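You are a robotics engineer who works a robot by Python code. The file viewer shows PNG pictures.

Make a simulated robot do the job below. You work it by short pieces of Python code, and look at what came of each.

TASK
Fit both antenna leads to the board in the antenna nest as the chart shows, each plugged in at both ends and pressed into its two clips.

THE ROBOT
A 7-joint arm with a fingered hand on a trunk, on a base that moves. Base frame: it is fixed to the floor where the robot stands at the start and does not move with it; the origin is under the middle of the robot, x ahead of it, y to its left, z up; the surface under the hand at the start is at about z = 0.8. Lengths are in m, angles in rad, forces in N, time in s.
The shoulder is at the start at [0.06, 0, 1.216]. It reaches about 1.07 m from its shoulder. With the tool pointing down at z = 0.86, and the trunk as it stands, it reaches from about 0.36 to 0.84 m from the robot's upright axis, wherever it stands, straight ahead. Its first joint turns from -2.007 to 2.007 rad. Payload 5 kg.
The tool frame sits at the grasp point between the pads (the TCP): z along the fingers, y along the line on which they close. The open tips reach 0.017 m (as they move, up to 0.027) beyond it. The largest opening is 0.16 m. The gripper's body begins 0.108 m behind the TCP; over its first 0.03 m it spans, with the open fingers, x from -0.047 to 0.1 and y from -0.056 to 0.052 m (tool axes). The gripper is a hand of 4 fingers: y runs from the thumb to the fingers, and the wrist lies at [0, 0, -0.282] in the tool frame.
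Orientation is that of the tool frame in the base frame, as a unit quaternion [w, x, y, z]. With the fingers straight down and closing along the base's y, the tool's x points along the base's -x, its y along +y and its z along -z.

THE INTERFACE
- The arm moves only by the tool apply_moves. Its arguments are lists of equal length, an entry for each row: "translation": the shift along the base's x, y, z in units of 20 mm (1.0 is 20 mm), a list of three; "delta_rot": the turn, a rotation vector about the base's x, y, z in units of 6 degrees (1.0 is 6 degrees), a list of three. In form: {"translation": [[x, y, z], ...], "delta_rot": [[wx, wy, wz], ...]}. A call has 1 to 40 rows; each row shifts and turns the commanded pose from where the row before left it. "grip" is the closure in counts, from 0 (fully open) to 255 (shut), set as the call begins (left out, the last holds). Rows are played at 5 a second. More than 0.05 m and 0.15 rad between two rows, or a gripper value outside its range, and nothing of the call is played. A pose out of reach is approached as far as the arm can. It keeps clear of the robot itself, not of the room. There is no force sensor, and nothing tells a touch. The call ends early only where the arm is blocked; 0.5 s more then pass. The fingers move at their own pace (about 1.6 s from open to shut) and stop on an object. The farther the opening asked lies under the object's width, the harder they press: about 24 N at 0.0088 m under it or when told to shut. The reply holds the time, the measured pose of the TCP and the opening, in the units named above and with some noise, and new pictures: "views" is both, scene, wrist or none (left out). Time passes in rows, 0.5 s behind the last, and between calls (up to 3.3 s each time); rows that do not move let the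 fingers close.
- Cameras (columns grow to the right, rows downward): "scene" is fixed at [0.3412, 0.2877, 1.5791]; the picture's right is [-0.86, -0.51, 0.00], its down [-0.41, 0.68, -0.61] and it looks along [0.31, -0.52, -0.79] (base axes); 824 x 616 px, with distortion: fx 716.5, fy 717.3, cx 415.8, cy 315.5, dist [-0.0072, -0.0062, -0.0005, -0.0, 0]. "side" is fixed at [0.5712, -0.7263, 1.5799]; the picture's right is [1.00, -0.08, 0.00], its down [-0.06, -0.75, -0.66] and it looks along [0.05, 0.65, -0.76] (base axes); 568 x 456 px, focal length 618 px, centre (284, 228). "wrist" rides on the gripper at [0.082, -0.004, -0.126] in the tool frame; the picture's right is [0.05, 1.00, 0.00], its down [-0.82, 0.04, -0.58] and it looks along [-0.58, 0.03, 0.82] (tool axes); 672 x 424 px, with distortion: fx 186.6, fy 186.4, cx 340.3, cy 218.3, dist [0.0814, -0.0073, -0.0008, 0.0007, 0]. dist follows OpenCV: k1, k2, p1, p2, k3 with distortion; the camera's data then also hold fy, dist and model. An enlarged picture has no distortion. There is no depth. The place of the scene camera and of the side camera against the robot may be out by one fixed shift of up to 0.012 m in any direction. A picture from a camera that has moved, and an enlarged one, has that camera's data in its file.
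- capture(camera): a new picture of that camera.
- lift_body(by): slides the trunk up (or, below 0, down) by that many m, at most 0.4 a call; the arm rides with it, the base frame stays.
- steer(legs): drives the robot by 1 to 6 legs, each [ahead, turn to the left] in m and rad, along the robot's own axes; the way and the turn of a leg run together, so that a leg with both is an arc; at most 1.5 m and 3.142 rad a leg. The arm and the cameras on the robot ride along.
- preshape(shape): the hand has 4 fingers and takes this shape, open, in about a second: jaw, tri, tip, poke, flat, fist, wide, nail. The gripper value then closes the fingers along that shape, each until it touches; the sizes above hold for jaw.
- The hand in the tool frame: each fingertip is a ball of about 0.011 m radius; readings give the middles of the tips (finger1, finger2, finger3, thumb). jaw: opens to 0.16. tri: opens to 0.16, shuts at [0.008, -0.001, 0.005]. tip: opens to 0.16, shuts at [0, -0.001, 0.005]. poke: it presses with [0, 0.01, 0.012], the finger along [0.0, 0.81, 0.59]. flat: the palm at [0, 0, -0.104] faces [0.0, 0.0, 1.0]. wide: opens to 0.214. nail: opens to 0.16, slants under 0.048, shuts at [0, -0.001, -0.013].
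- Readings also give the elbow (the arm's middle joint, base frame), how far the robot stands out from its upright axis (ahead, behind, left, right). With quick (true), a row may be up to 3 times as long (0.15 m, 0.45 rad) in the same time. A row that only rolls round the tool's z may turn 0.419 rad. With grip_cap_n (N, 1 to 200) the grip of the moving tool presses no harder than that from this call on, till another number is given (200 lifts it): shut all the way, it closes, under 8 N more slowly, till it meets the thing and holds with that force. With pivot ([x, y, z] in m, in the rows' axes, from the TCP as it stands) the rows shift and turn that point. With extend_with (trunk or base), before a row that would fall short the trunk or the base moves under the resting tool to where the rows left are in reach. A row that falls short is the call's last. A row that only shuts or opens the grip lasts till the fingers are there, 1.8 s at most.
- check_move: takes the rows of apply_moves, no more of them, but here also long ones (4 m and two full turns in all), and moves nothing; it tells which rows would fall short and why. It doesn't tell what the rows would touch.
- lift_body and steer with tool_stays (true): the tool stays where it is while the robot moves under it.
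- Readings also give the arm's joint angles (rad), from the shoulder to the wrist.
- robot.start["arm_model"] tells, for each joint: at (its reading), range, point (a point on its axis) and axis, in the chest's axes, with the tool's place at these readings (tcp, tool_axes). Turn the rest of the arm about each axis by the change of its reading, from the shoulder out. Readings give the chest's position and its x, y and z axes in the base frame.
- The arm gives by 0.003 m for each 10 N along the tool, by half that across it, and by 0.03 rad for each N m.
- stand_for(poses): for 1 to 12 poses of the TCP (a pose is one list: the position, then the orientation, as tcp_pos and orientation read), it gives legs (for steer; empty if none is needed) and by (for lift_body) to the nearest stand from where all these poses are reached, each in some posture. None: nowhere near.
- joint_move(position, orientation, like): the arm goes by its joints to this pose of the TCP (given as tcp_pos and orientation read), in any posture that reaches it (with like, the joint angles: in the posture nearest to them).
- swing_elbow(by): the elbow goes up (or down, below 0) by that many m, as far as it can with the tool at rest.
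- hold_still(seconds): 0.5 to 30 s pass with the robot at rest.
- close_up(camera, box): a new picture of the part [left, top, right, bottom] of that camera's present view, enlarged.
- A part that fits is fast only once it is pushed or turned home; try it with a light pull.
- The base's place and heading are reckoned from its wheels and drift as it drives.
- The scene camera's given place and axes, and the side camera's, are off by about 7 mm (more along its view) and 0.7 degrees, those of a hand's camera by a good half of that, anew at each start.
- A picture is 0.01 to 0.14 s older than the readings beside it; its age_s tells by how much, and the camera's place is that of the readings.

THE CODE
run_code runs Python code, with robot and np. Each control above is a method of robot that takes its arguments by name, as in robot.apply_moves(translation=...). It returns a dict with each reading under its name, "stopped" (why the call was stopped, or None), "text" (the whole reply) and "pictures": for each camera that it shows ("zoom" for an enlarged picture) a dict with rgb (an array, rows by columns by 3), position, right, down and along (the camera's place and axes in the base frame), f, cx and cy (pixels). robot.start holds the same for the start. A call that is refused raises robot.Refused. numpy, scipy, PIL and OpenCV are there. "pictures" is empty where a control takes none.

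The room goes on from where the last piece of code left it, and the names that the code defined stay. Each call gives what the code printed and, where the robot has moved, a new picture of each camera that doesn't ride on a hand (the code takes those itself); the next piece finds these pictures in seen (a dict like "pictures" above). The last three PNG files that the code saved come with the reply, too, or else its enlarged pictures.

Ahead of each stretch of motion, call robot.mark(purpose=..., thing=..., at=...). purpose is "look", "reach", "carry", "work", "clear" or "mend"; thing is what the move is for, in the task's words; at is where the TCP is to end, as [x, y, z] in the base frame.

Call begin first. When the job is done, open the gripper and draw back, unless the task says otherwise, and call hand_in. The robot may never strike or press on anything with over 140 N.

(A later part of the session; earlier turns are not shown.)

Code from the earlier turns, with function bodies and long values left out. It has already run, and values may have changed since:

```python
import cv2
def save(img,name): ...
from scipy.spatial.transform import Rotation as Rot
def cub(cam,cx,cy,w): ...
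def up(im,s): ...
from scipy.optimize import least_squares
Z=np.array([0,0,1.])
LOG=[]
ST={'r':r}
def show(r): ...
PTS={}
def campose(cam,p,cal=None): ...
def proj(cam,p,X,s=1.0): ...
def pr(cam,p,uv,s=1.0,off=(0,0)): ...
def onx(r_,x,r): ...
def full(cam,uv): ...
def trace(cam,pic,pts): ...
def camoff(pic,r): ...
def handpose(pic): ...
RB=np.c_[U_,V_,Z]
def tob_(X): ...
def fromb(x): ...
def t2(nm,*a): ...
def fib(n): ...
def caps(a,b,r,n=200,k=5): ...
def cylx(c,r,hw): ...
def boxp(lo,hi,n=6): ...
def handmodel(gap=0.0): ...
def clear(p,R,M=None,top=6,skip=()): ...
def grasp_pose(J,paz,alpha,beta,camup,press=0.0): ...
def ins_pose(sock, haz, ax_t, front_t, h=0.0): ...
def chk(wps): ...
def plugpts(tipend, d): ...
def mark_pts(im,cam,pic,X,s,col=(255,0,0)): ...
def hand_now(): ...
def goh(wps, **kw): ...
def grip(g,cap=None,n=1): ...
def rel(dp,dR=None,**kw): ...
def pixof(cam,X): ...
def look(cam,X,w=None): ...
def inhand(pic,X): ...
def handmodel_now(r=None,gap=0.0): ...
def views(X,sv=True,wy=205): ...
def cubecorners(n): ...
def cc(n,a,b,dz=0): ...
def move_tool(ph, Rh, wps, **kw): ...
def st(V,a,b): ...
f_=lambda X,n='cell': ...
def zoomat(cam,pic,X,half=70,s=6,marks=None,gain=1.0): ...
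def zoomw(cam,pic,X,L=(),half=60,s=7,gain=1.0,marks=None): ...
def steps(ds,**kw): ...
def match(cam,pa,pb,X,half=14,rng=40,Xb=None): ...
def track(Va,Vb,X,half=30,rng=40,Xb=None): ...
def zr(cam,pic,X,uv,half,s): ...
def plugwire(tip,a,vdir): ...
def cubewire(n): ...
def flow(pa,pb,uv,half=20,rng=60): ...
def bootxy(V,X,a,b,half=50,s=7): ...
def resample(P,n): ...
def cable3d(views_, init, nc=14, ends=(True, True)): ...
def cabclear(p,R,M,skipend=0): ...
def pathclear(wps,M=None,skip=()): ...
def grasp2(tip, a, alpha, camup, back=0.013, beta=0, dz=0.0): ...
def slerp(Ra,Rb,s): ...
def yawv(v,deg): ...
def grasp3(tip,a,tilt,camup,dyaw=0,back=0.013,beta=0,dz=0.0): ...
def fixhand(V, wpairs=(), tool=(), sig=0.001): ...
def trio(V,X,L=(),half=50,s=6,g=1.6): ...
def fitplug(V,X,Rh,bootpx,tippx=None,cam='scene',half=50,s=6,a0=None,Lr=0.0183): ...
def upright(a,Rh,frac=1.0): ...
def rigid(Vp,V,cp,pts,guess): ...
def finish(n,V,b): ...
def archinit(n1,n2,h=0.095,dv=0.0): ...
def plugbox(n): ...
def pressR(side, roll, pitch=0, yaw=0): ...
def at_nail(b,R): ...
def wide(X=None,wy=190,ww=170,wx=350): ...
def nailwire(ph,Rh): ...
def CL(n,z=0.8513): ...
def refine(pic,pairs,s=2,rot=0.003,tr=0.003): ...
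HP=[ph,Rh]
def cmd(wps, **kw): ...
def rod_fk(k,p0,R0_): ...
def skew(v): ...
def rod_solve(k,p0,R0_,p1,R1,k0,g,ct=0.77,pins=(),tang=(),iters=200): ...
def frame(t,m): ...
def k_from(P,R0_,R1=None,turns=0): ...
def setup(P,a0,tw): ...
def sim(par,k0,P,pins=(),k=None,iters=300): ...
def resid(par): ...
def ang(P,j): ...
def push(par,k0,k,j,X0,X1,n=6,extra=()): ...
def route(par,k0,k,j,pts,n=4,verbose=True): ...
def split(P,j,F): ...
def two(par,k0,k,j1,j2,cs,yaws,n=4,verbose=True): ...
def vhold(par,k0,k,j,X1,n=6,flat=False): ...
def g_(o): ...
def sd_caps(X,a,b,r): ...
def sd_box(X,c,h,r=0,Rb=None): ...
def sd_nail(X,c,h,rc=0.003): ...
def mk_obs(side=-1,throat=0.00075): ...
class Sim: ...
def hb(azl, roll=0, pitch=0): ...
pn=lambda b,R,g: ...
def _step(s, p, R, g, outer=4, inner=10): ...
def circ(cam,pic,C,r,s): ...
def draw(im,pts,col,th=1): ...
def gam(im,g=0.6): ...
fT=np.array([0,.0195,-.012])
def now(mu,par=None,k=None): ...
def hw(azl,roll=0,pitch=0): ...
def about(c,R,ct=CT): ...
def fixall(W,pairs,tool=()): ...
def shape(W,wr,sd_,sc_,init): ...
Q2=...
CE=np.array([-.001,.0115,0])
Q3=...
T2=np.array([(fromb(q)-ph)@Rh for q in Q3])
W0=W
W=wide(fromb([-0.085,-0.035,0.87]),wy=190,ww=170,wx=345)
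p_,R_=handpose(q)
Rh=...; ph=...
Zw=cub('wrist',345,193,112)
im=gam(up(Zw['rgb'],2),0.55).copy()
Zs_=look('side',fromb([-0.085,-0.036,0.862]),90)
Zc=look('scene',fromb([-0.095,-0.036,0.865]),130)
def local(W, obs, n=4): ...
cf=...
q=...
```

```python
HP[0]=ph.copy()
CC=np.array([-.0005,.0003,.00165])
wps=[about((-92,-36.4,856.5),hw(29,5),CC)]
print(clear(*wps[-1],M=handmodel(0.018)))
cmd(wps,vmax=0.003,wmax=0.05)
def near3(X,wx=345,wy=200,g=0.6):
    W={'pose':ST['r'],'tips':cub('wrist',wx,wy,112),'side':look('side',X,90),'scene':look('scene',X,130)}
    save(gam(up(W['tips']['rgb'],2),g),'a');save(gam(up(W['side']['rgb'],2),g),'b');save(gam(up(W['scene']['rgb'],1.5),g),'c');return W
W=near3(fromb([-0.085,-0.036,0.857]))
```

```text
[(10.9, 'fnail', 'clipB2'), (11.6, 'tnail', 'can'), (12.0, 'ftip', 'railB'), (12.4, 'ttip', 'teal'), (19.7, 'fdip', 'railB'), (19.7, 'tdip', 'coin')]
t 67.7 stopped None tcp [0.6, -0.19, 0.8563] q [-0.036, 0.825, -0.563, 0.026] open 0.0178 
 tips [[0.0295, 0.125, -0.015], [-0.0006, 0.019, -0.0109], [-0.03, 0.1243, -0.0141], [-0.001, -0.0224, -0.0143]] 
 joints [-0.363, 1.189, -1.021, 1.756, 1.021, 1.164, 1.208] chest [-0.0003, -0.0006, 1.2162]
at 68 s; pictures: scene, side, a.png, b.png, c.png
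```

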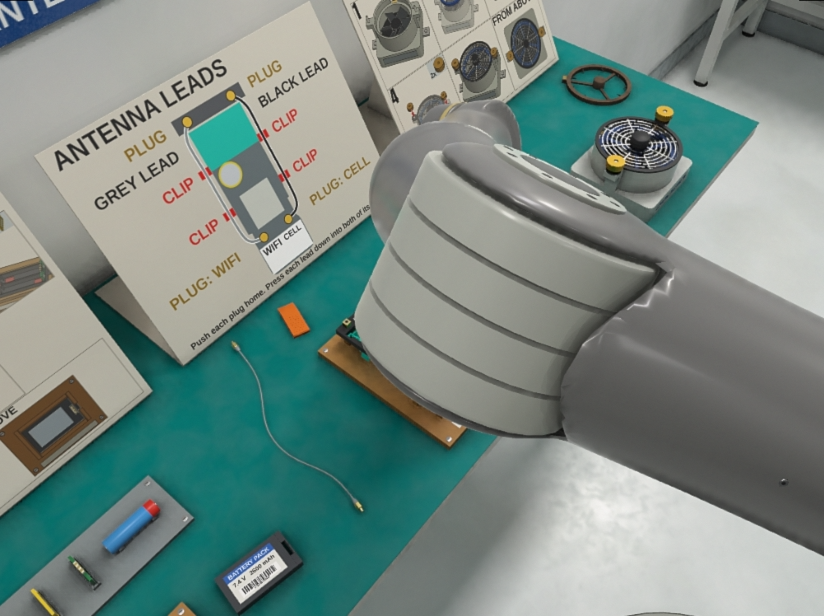

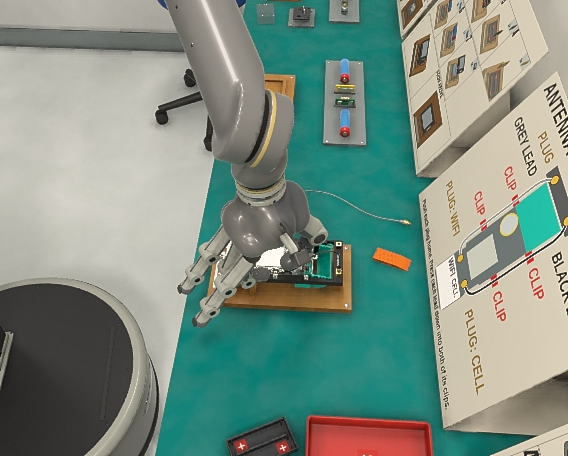

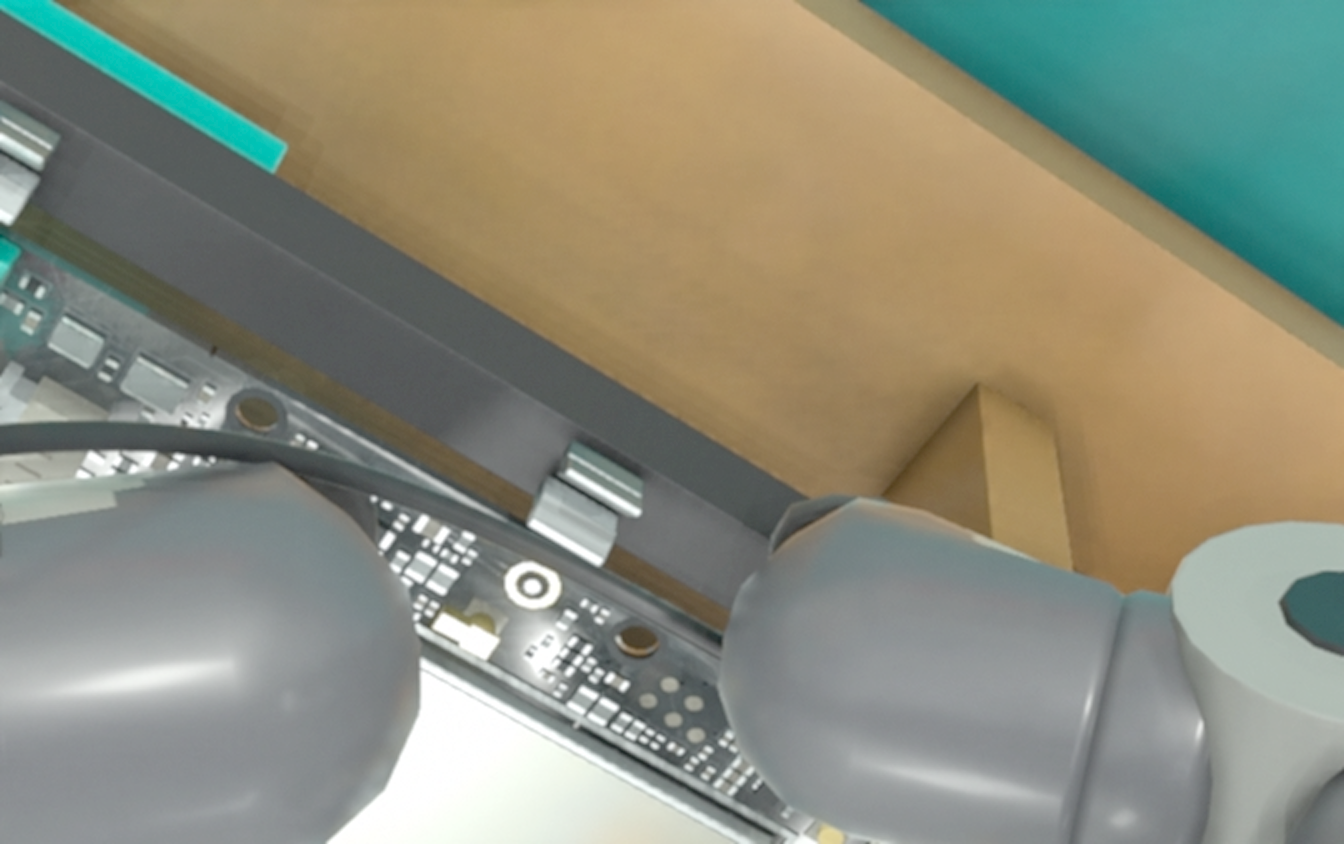

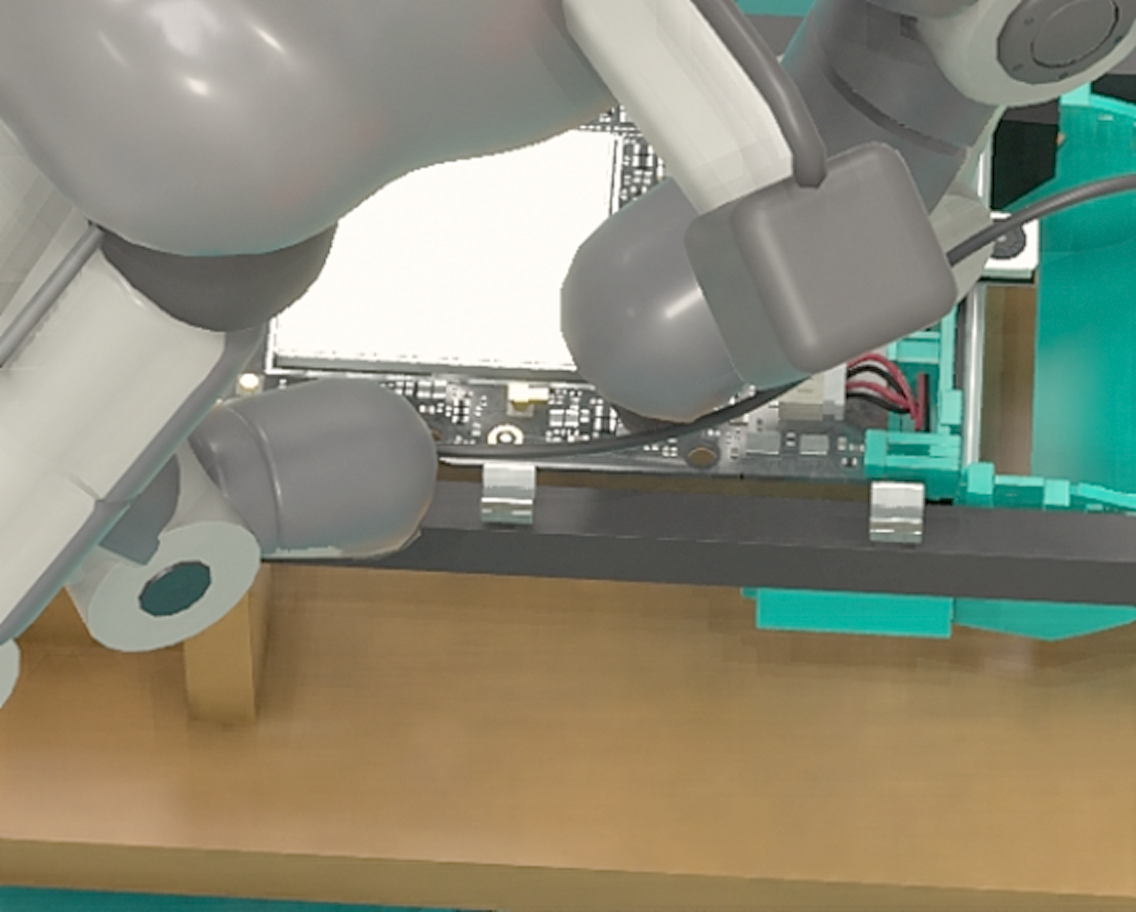

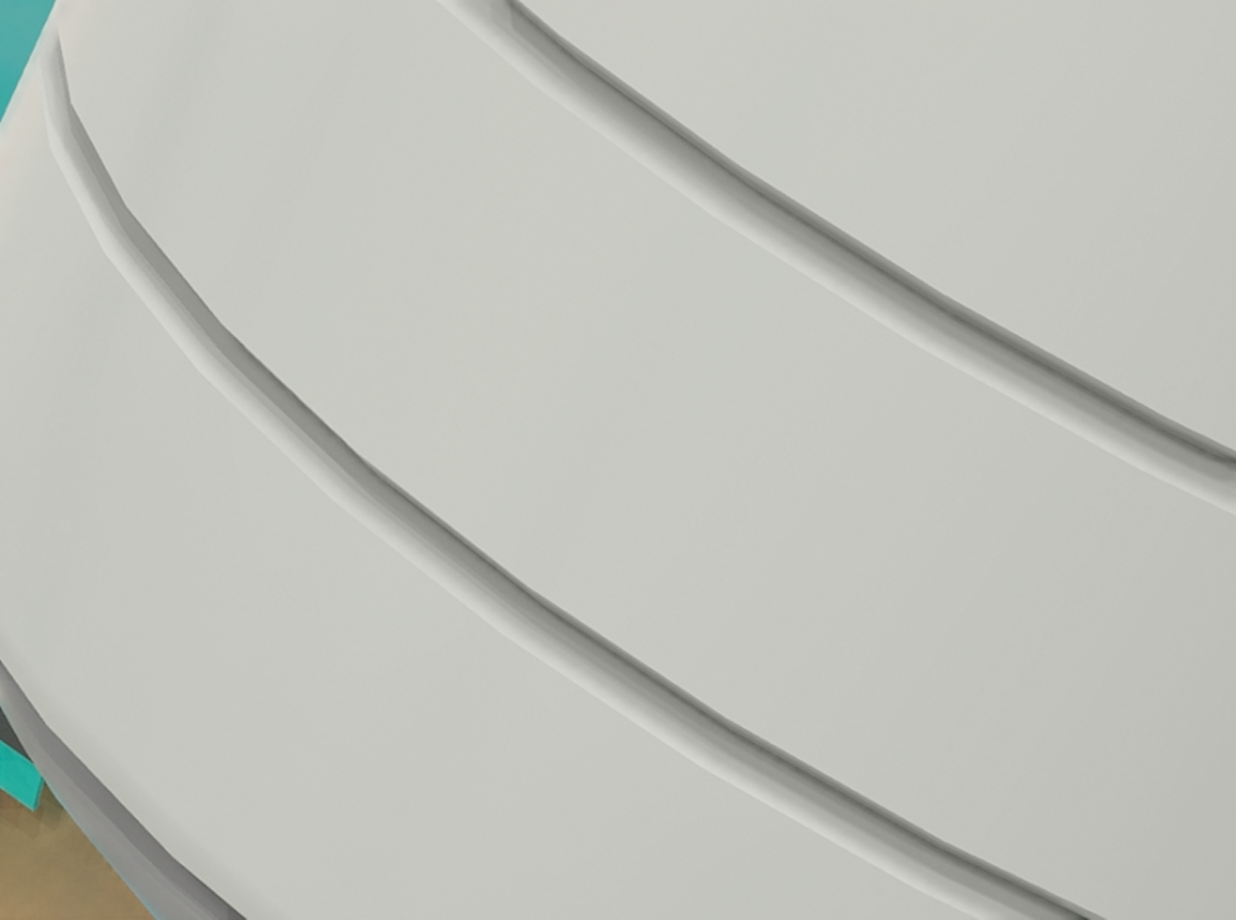

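```python
def stack(cam,cx,cy,w,n=4):
    ps=[cub(cam,cx,cy,w) for _ in range(n)];p=dict(ps[0]);p['rgb']=np.mean([q['rgb'] for q in ps],0).astype(np.uint8);return p
def cropz(pic,x0,y0,w,h,s,g=0.55): return gam(cv2.resize(pic['rgb'][y0:y0+h,x0:x0+w],None,fx=s,fy=s,interpolation=cv2.INTER_CUBIC),g)
def gridz(im,x0,y0,s,stp=20):
    im=im.copy()
    for x in range(-x0%stp,im.shape[1]//s,stp): cv2.line(im,(x*s+s//2,0),(x*s+s//2,10),(255,255,0),1);cv2.putText(im,str(x+x0),(x*s-8,24),0,0.4,(255,255,0),1)
    for y in range(-y0%stp,im.shape[0]//s,stp): cv2.line(im,(0,y*s+s//2),(10,y*s+s//2),(255,255,0),1);cv2.putText(im,str(y+y0),(12,y*s+6),0,0.4,(255,255,0),1)
    return im
W['tips']=stack('wrist',345,200,112);u=pixof('side',fromb([-0.085,-0.036,0.857]));W['side']=stack('side',u[0],u[1],90)
save(cropz(W['tips'],170,190,220,150,6),'a');save(cropz(W['side'],200,190,160,90,8),'b')
print(ST['r']['elbow'])
```

```text
[0.4134, 0.0956, 1.3389]
at 68 s; pictures: a.png, b.png
```

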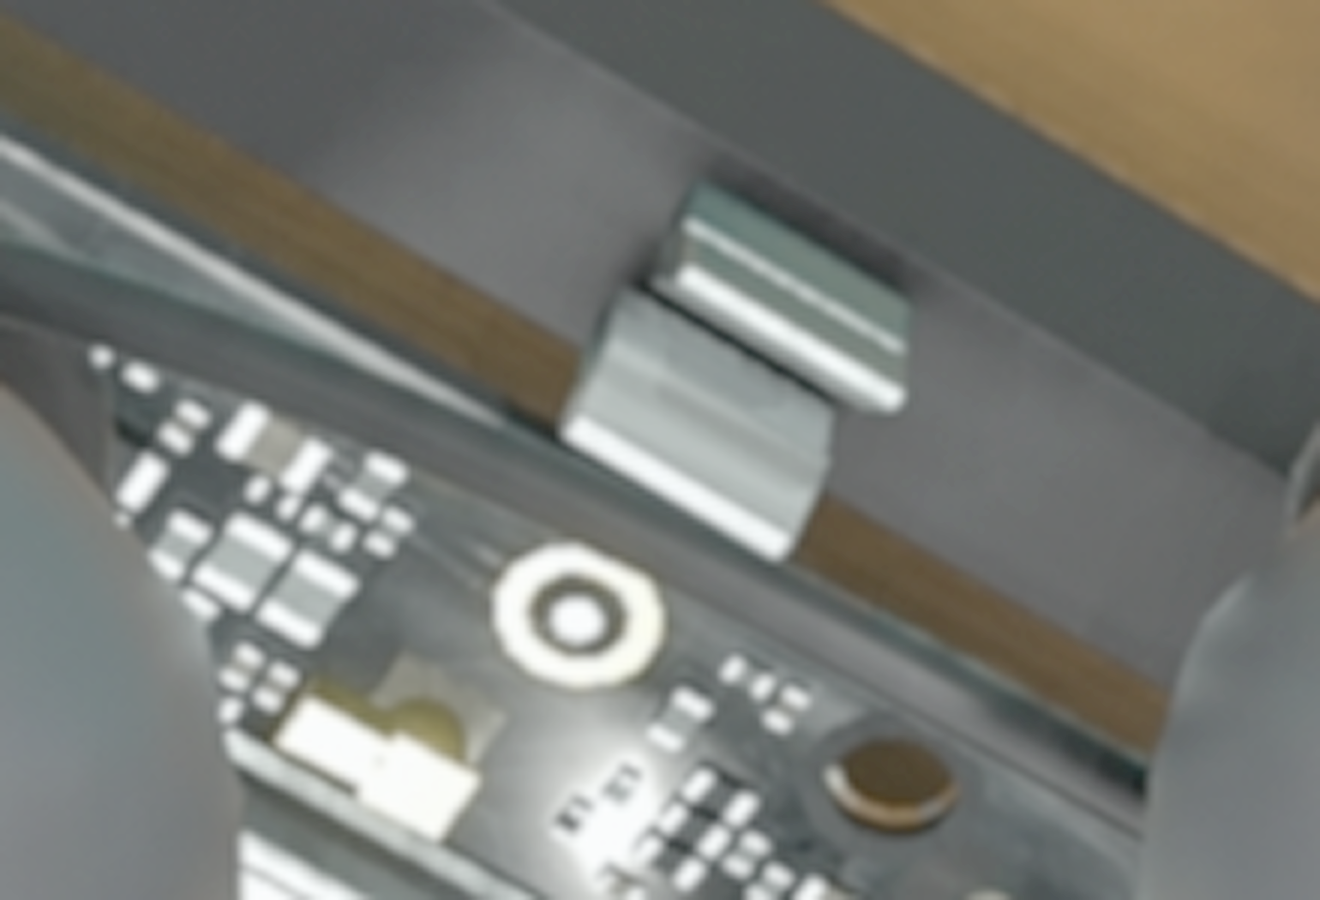

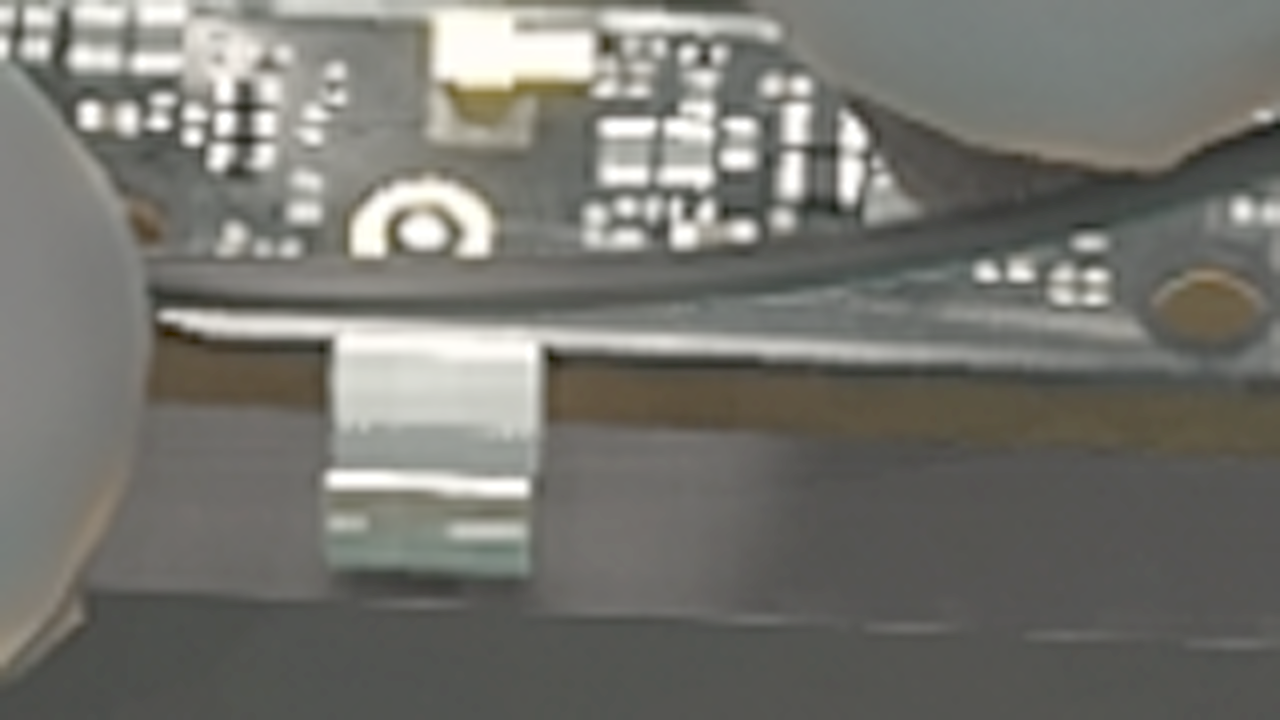

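```python
def rz(cam,pic,uv,s,x0,y0): return pr(cam,pic,((uv[0]+.5)/s-.5+x0,(uv[1]+.5)/s-.5+y0))
def p2(uv,s,x0,y0,k=2): return (((uv[0]+.5)/s+x0)*k-.5,((uv[1]+.5)/s+y0)*k-.5)
ph,Rh=fixall(W,[(CL('clipB2'),p2((732,412),6,170,190)),(PTS['ring'],p2((579,616),6,170,190))],[('side',fT,(361,456))])
def anch(ray,ref,X):
    # shift a ray by the miss of a reference ray at the known point X
    o,d=ref;m=X-(o+d*((X-o)@d));return ray[0]+m,ray[1]
def fitloc(rays,uc,n=3,z0=0.856,v0=-0.0364):
    O=np.array([tob_(o) for o,d in rays]);D=np.array([RB.T@d for o,d in rays]);t0=(z0-O[:,2])/D[:,2]
    cv=lambda x,u:(np.polyval(x[:n],(u-uc)/0.02),np.polyval(x[n:2*n],(u-uc)/0.02))
    def f(x):
        X=O+D*x[2*n:,None];y,z=cv(x,X[:,0]);return np.r_[X[:,1]-y,X[:,2]-z]/0.0001
    s=least_squares(f,np.r_[np.zeros(n-1),v0,np.zeros(n-1),z0,t0],x_scale=0.001);print('rms %.2f'%np.sqrt(np.mean(s.fun**2)))
    return lambda u:np.c_[(np.atleast_1d(u),)+cv(s.x,np.atleast_1d(u))]
rw=lambda uv:rz('wrist',W['fix'],uv,6,170,190);rs=lambda uv:rz('side',W['side'],uv,8,200,190)
Xc=CL('clipB2')
rays=[anch(rw(q),rw((732,412)),Xc) for q in [(0,282),(200,343),(400,417),(650,529),(900,666),(1140,797)]]+[anch(rs(q),rs((433,413)),Xc) for q in [(160,283),(300,286),(430,287),(600,283),(750,263),(900,235),(1100,193)]]
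cf=fitloc(rays,-0.09)
for q in cf(np.arange(-0.102,-0.07,0.005)): print((q*1000).round(1),((fromb(q)-ph)@Rh*1000).round(1))
print((tob_(Xc)*1000).round(2),(RB.T@rw((732,412))[1]).round(3),(RB.T@rs((433,413))[1]).round(3))
```

```text
hand fix mm [ 1.89 -0.4   7.22] [ 0.3 -0.1  0.7  0.1 -1.9  1.2]
hand - HP (board mm) [ 1.04 -2.85  4.1 ]
rms 0.44
[-102.   -35.4  856.4] [-9.3  8.4  5.2]
[-97.  -34.7 855.2] [-7.4  3.8  6.7]
[-92.  -34.5 855.3] [-5.1 -0.6  7. ]
[-87.  -34.8 856.7] [-2.4 -4.9  6.1]
[-82.  -35.7 859.2] [ 0.8 -9.1  3.9]
[-77.  -37.1 862.9] [  4.4 -13.1   0.6]
[-72.  -39.  867.8] [  8.6 -16.9  -4. ]
[-92.21 -36.01 851.3 ] [-0.21   0.493 -0.845] [-0.052  0.594 -0.803]
at 68 s; pictures: none, as the robot has not moved
```

```python
robot.mark(purpose='look',thing='black lead over its near clip',at=HP[0].tolist())
r=robot.swing_elbow(by=0.09);ST['r']=r;LOG.append(r);show(r);print(r['elbow'])
W=near3(fromb([-0.09,-0.036,0.86]))
```

```text
t 69.3 stopped None tcp [0.5996, -0.1907, 0.8565] q [-0.035, 0.824, -0.565, 0.027] open 0.0178 
 tips [[0.0295, 0.125, -0.015], [-0.0006, 0.019, -0.0109], [-0.03, 0.1243, -0.0141], [-0.001, -0.0224, -0.0143]] 
 joints [-0.031, 0.909, -0.52, 1.759, 0.637, 0.74, 1.588] chest [0.0002, -0.0002, 1.2176]
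[0.3834, -0.0085, 1.427]
at 69 s; pictures: scene, side, a.png, b.png, c.png
```

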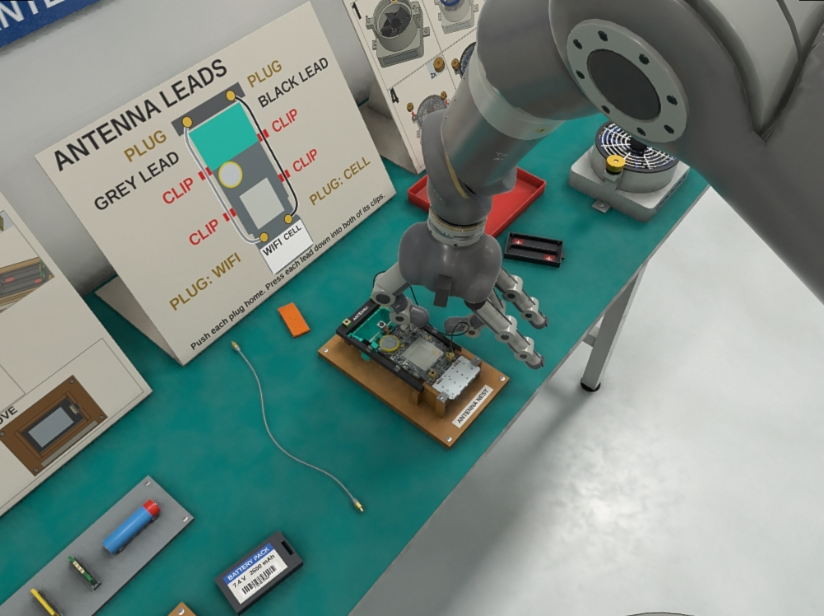

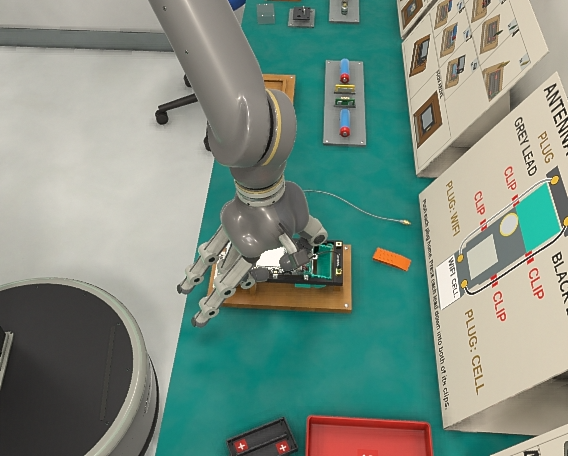

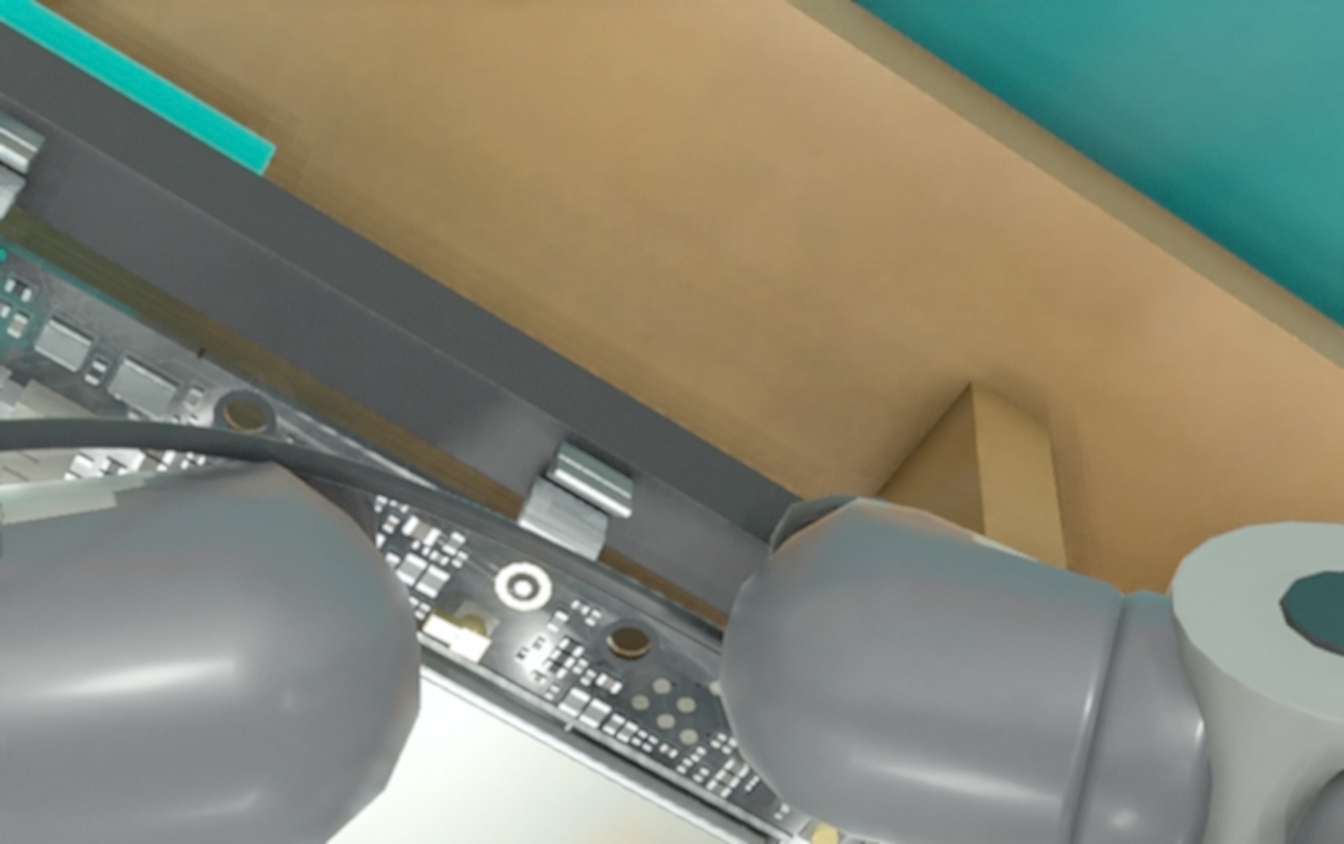

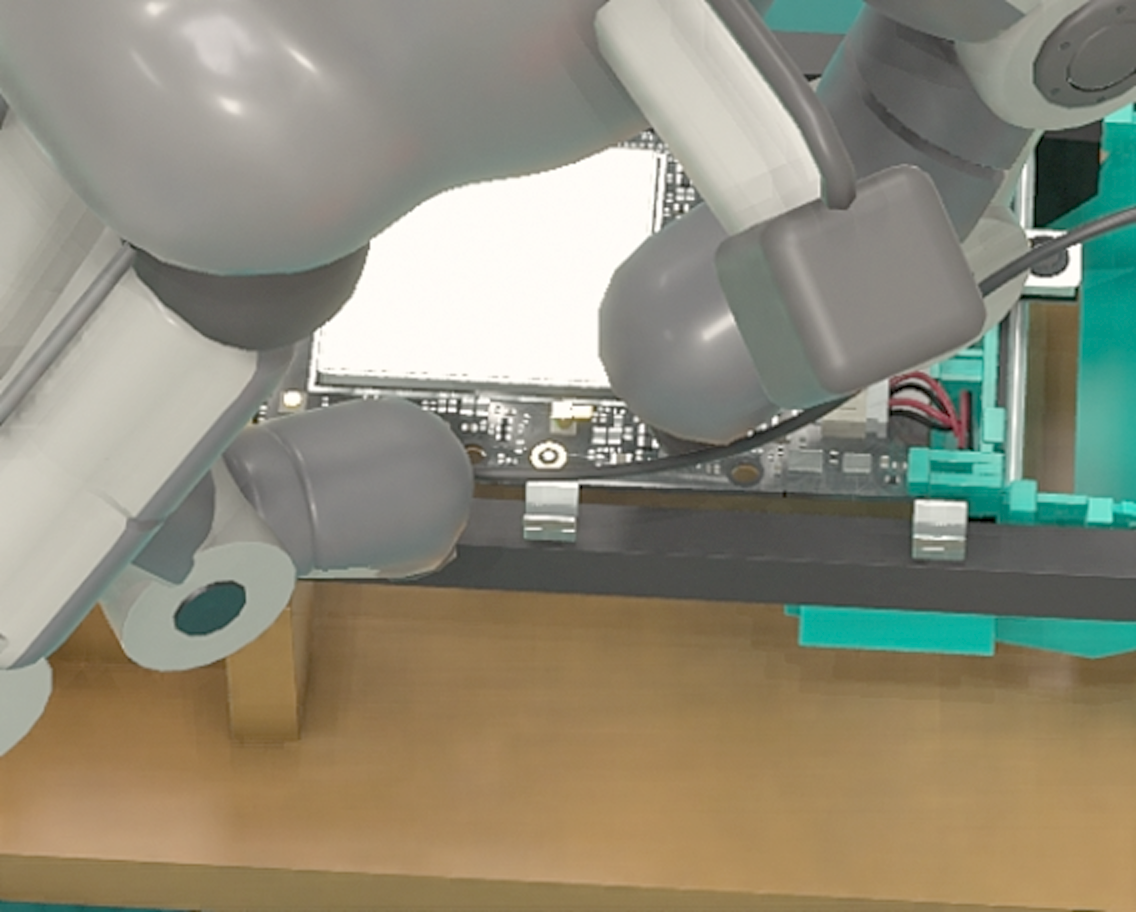

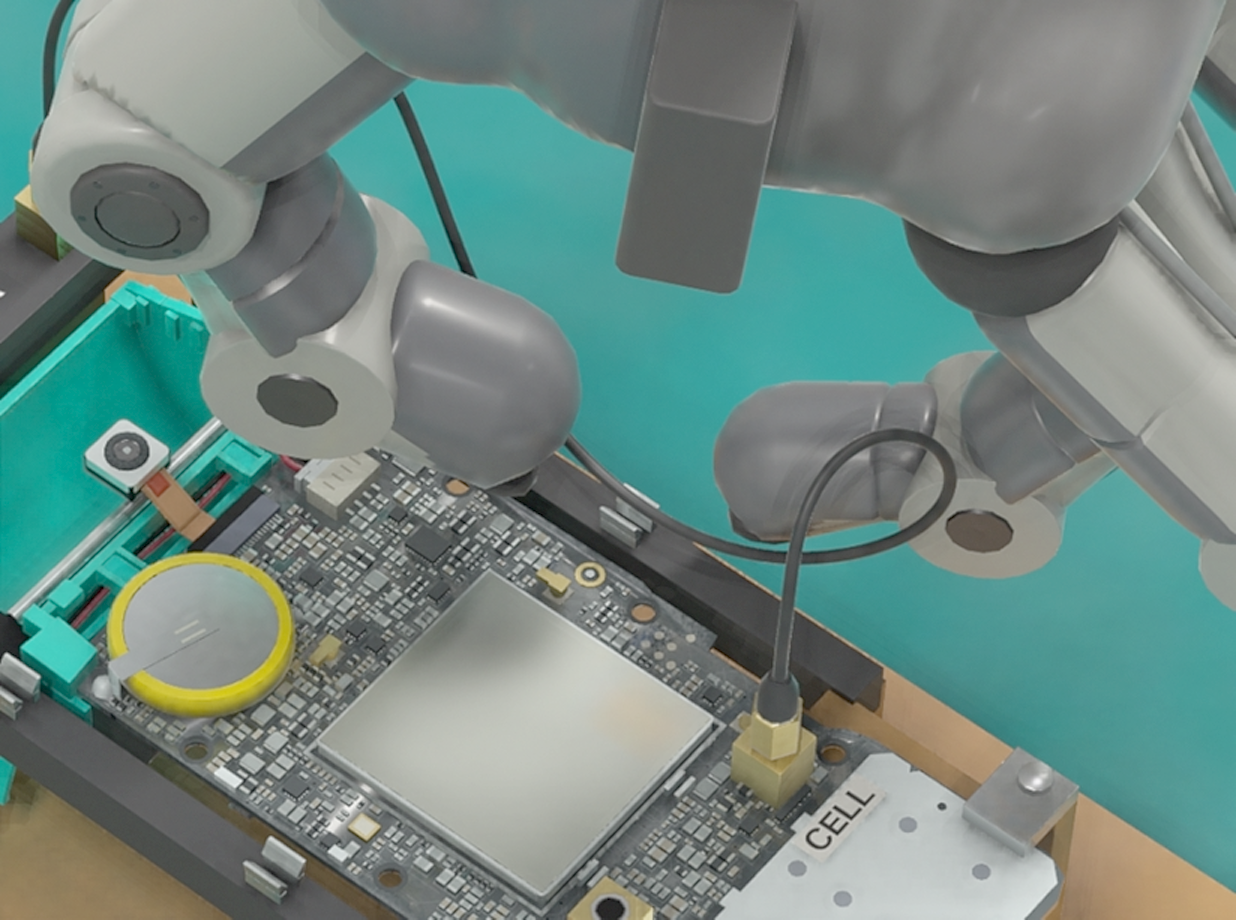

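```python
def crops(X,n=3,half=(100,70)):
    # three magnified crops round X; returns pictures with crop origins
    W={'pose':ST['r']};o={}
    u=pixof('side',X);W['side']=stack('side',u[0],u[1],90,n);u=pixof('scene',X);W['scene']=stack('scene',u[0],u[1],130,n)
    pic=robot.capture(camera='wrist')['pictures']['wrist'];oo,R=campose('wrist',pic);v=(np.array(X)-oo)@R
    u=cv2.projectPoints(v[None],np.zeros(3),np.zeros(3),np.array([[pic['f'],0,pic['cx']],[0,pic['fy'],pic['cy']],[0,0,1]]),pic['dist'])[0][0,0]
    W['tips']=stack('wrist',u[0],u[1],112,n)
    for cam,key,nm,(hw_,hh),s in(('wrist','tips','a',(160,100),4),('side','side','b',(105,60),6),('scene','scene','c',(160,100),4)):
        c=proj(cam,W[key],X)[0];x0=int(np.clip(c[0]-hw_,0,W[key]['rgb'].shape[1]-2*hw_));y0=int(np.clip(c[1]-hh,0,W[key]['rgb'].shape[0]-2*hh));o[cam]=(s,x0,y0)
        save(cropz(W[key],x0,y0,2*hw_,2*hh,s,0.6),nm)
    W['o']=o;return W
def RY(W,cam,uv): return rz(cam,(W.get('fix') or W['tips']) if cam=='wrist' else W[cam],uv,*W['o'][cam])
def PX(W,cam,uv): return p2(uv,*W['o'][cam],k=1.5 if cam=='scene' else 2)
W=crops(fromb([-0.096,-0.036,0.857]))
```

```text
at 69 s; pictures: a.png, b.png, c.png
```

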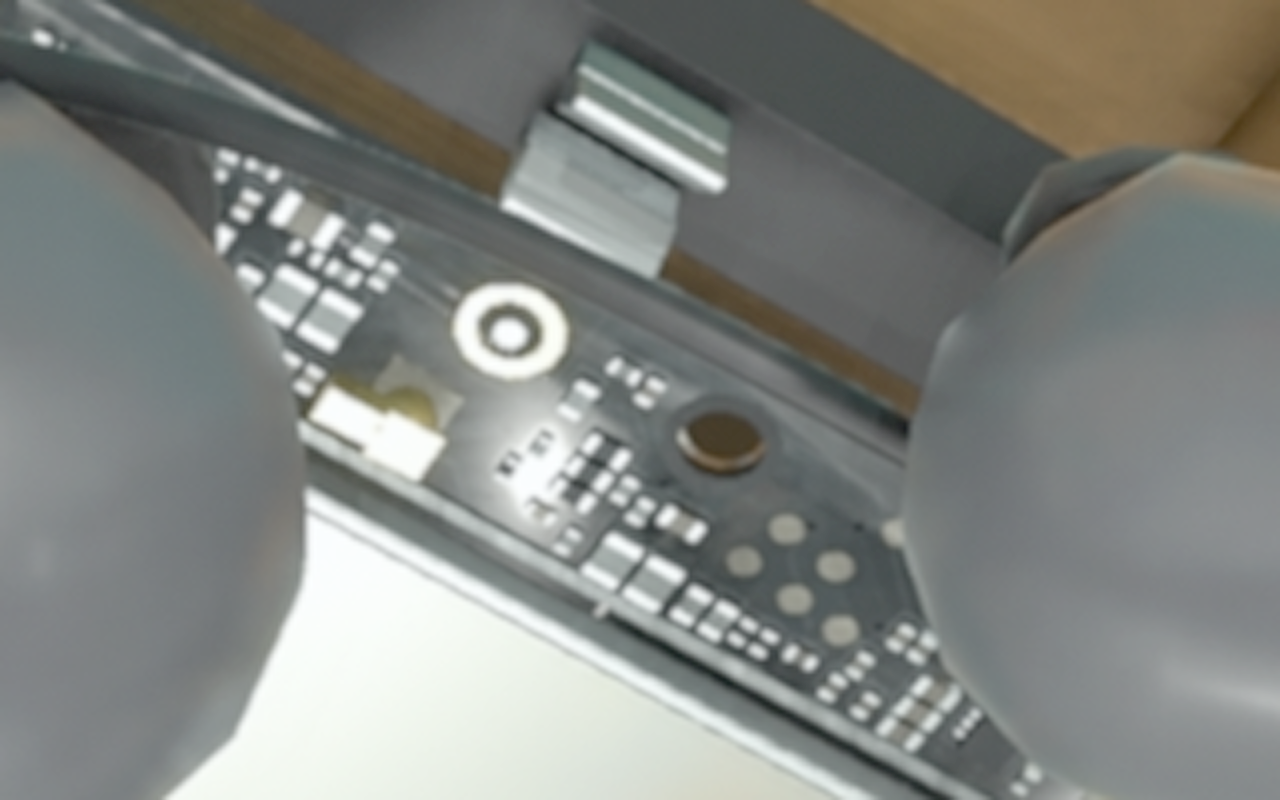

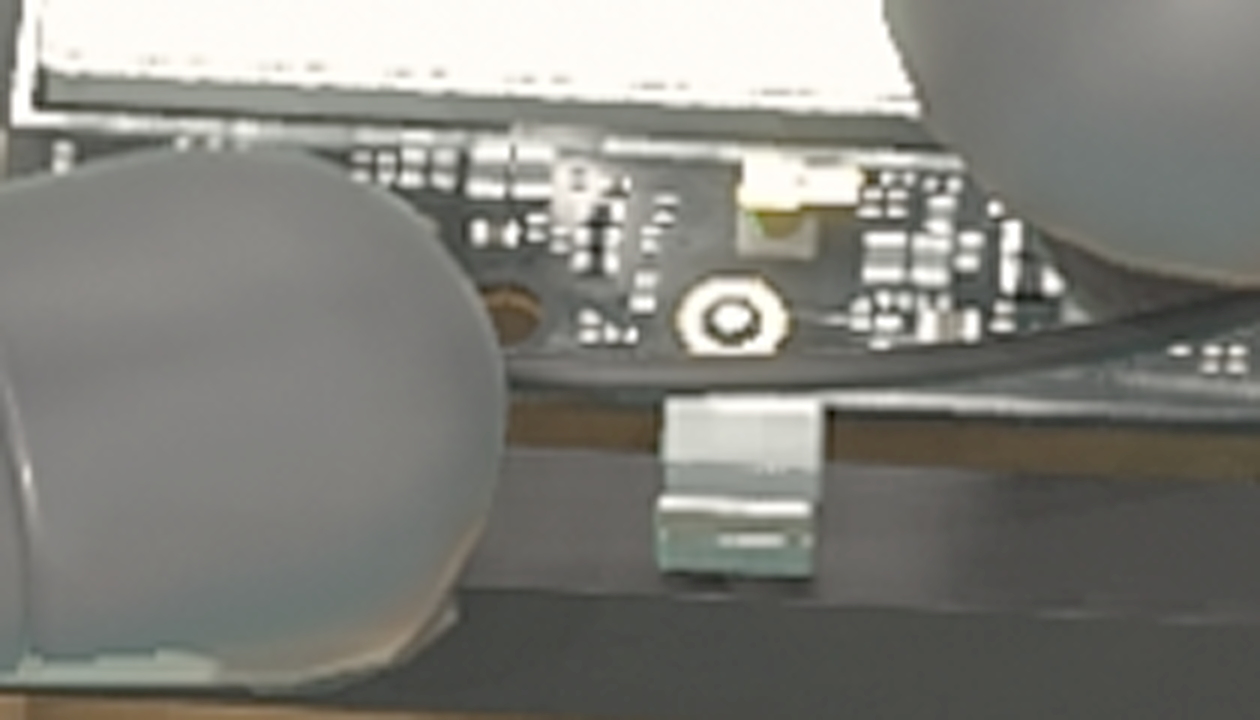

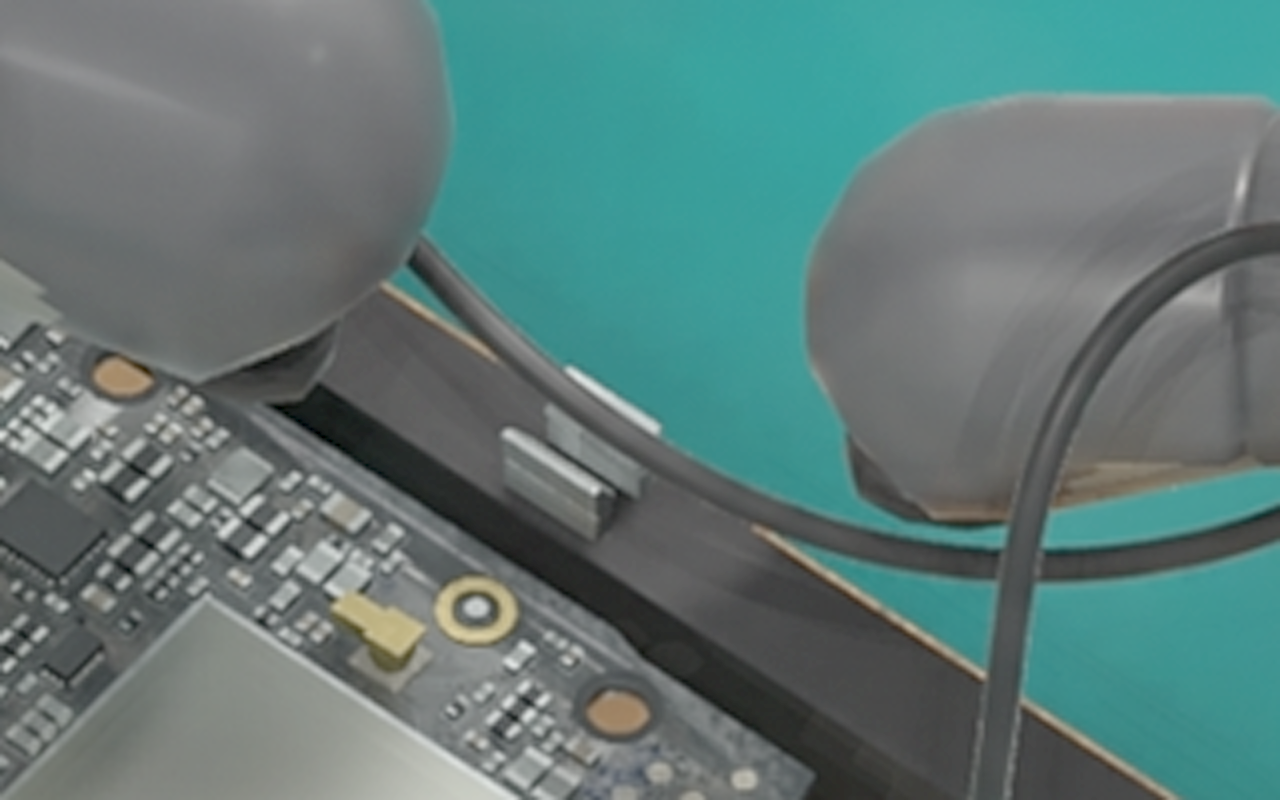

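```python
def meas(W,Xc,refs,obs,n=4,us=None,ph=None,Rh=None):
    rays=[anch(RY(W,c,q),RY(W,c,refs[c]),Xc) for c in obs for q in obs[c]];b=tob_(Xc)
    cf=fitloc(rays,b[0],n,v0=b[1])
    for du in (us if us is not None else np.arange(-15,16,5)):
        q=cf(b[0]+du/1000)[0];print(du,'dv %.1f z %.1f'%((q[1]-b[1])*1000,q[2]*1000),'' if ph is None else ((fromb(q)-ph)@Rh*1000).round(1))
    return cf
ph,Rh=fixall(W,[(CL('clipB2'),PX(W,'wrist',(608,195))),(PTS['ring'],PX(W,'wrist',(510,332)))],[('side',fT,PX(W,'side',(243,415))),('scene',fT,PX(W,'scene',(1022,310)))])
cf=meas(W,CL('clipB2'),dict(wrist=(608,195),side=(740,452),scene=(585,432)),
 dict(wrist=[(0,60),(200,118),(400,188),(550,253),(700,326),(900,438)],side=[(510,371),(650,373),(800,373),(950,363),(1100,337),(1240,303)],scene=[(420,252),(480,325),(550,388),(620,441),(700,489),(800,530),(900,554)]),ph=ph,Rh=Rh)
print((tob_(ph+Rh@CE)*1000).round(1))
```

```text
hand fix mm [0.56 2.44 1.22] [ 0.4 -0.4 -0.1  0.6 -1.1  0.1 -0.4 -0.3]
hand - HP (board mm) [-1.08  0.16 -1.9 ]
rms 0.54
-15 dv 0.1 z 855.6 [-7.7 12.3 -0.5]
-10 dv 0.8 z 854.6 [-5.8  7.8  1. ]
-5 dv 1.1 z 854.2 [-3.7  3.3  1.7]
0 dv 1.2 z 854.6 [-1.3 -1.1  1.8]
5 dv 1.0 z 855.7 [ 1.3 -5.5  1. ]
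10 dv 0.5 z 857.7 [ 4.2 -9.8 -0.5]
15 dv -0.3 z 860.6 [  7.3 -14.   -3.1]
[-103.2  -41.3  855.3]
at 69 s; pictures: none, as the robot has not moved
```

```python
HP[0]=ph.copy()
def by(d,p=None,R=None): return ((HP[0] if p is None else p)+RB@np.array(d)/1000,HP[1] if R is None else R)
wps=[by((0,-1.2,-1.5)),by((0,-1.2,-6))]
print(clear(*wps[-1],M=handmodel(0.018)))
robot.mark(purpose='work',thing='black lead into its near clip',at=wps[-1][0].tolist())
cmd(wps,vmax=0.002);print(ST['r']['elbow'])
W=crops(fromb([-0.096,-0.036,0.853]))
```

```text
[(3.6, 'fnail', 'railB'), (4.4, 'tnail', 'board'), (5.1, 'ftip', 'railB'), (5.2, 'ttip', 'board'), (11.9, 'tdip', 'clipB1'), (12.9, 'fdip', 'railB')]
t 70.7 stopped None tcp [0.5996, -0.1915, 0.8509] q [-0.036, 0.824, -0.565, 0.027] open 0.0178 
 tips [[0.0295, 0.125, -0.015], [-0.0006, 0.019, -0.0109], [-0.03, 0.1243, -0.0141], [-0.001, -0.0224, -0.0143]] 
 joints [-0.026, 0.92, -0.515, 1.752, 0.644, 0.737, 1.585] chest [0.0001, -0.0004, 1.2176]
[0.389, -0.0108, 1.4229]
at 71 s; pictures: scene, side, a.png, b.png, c.png
```

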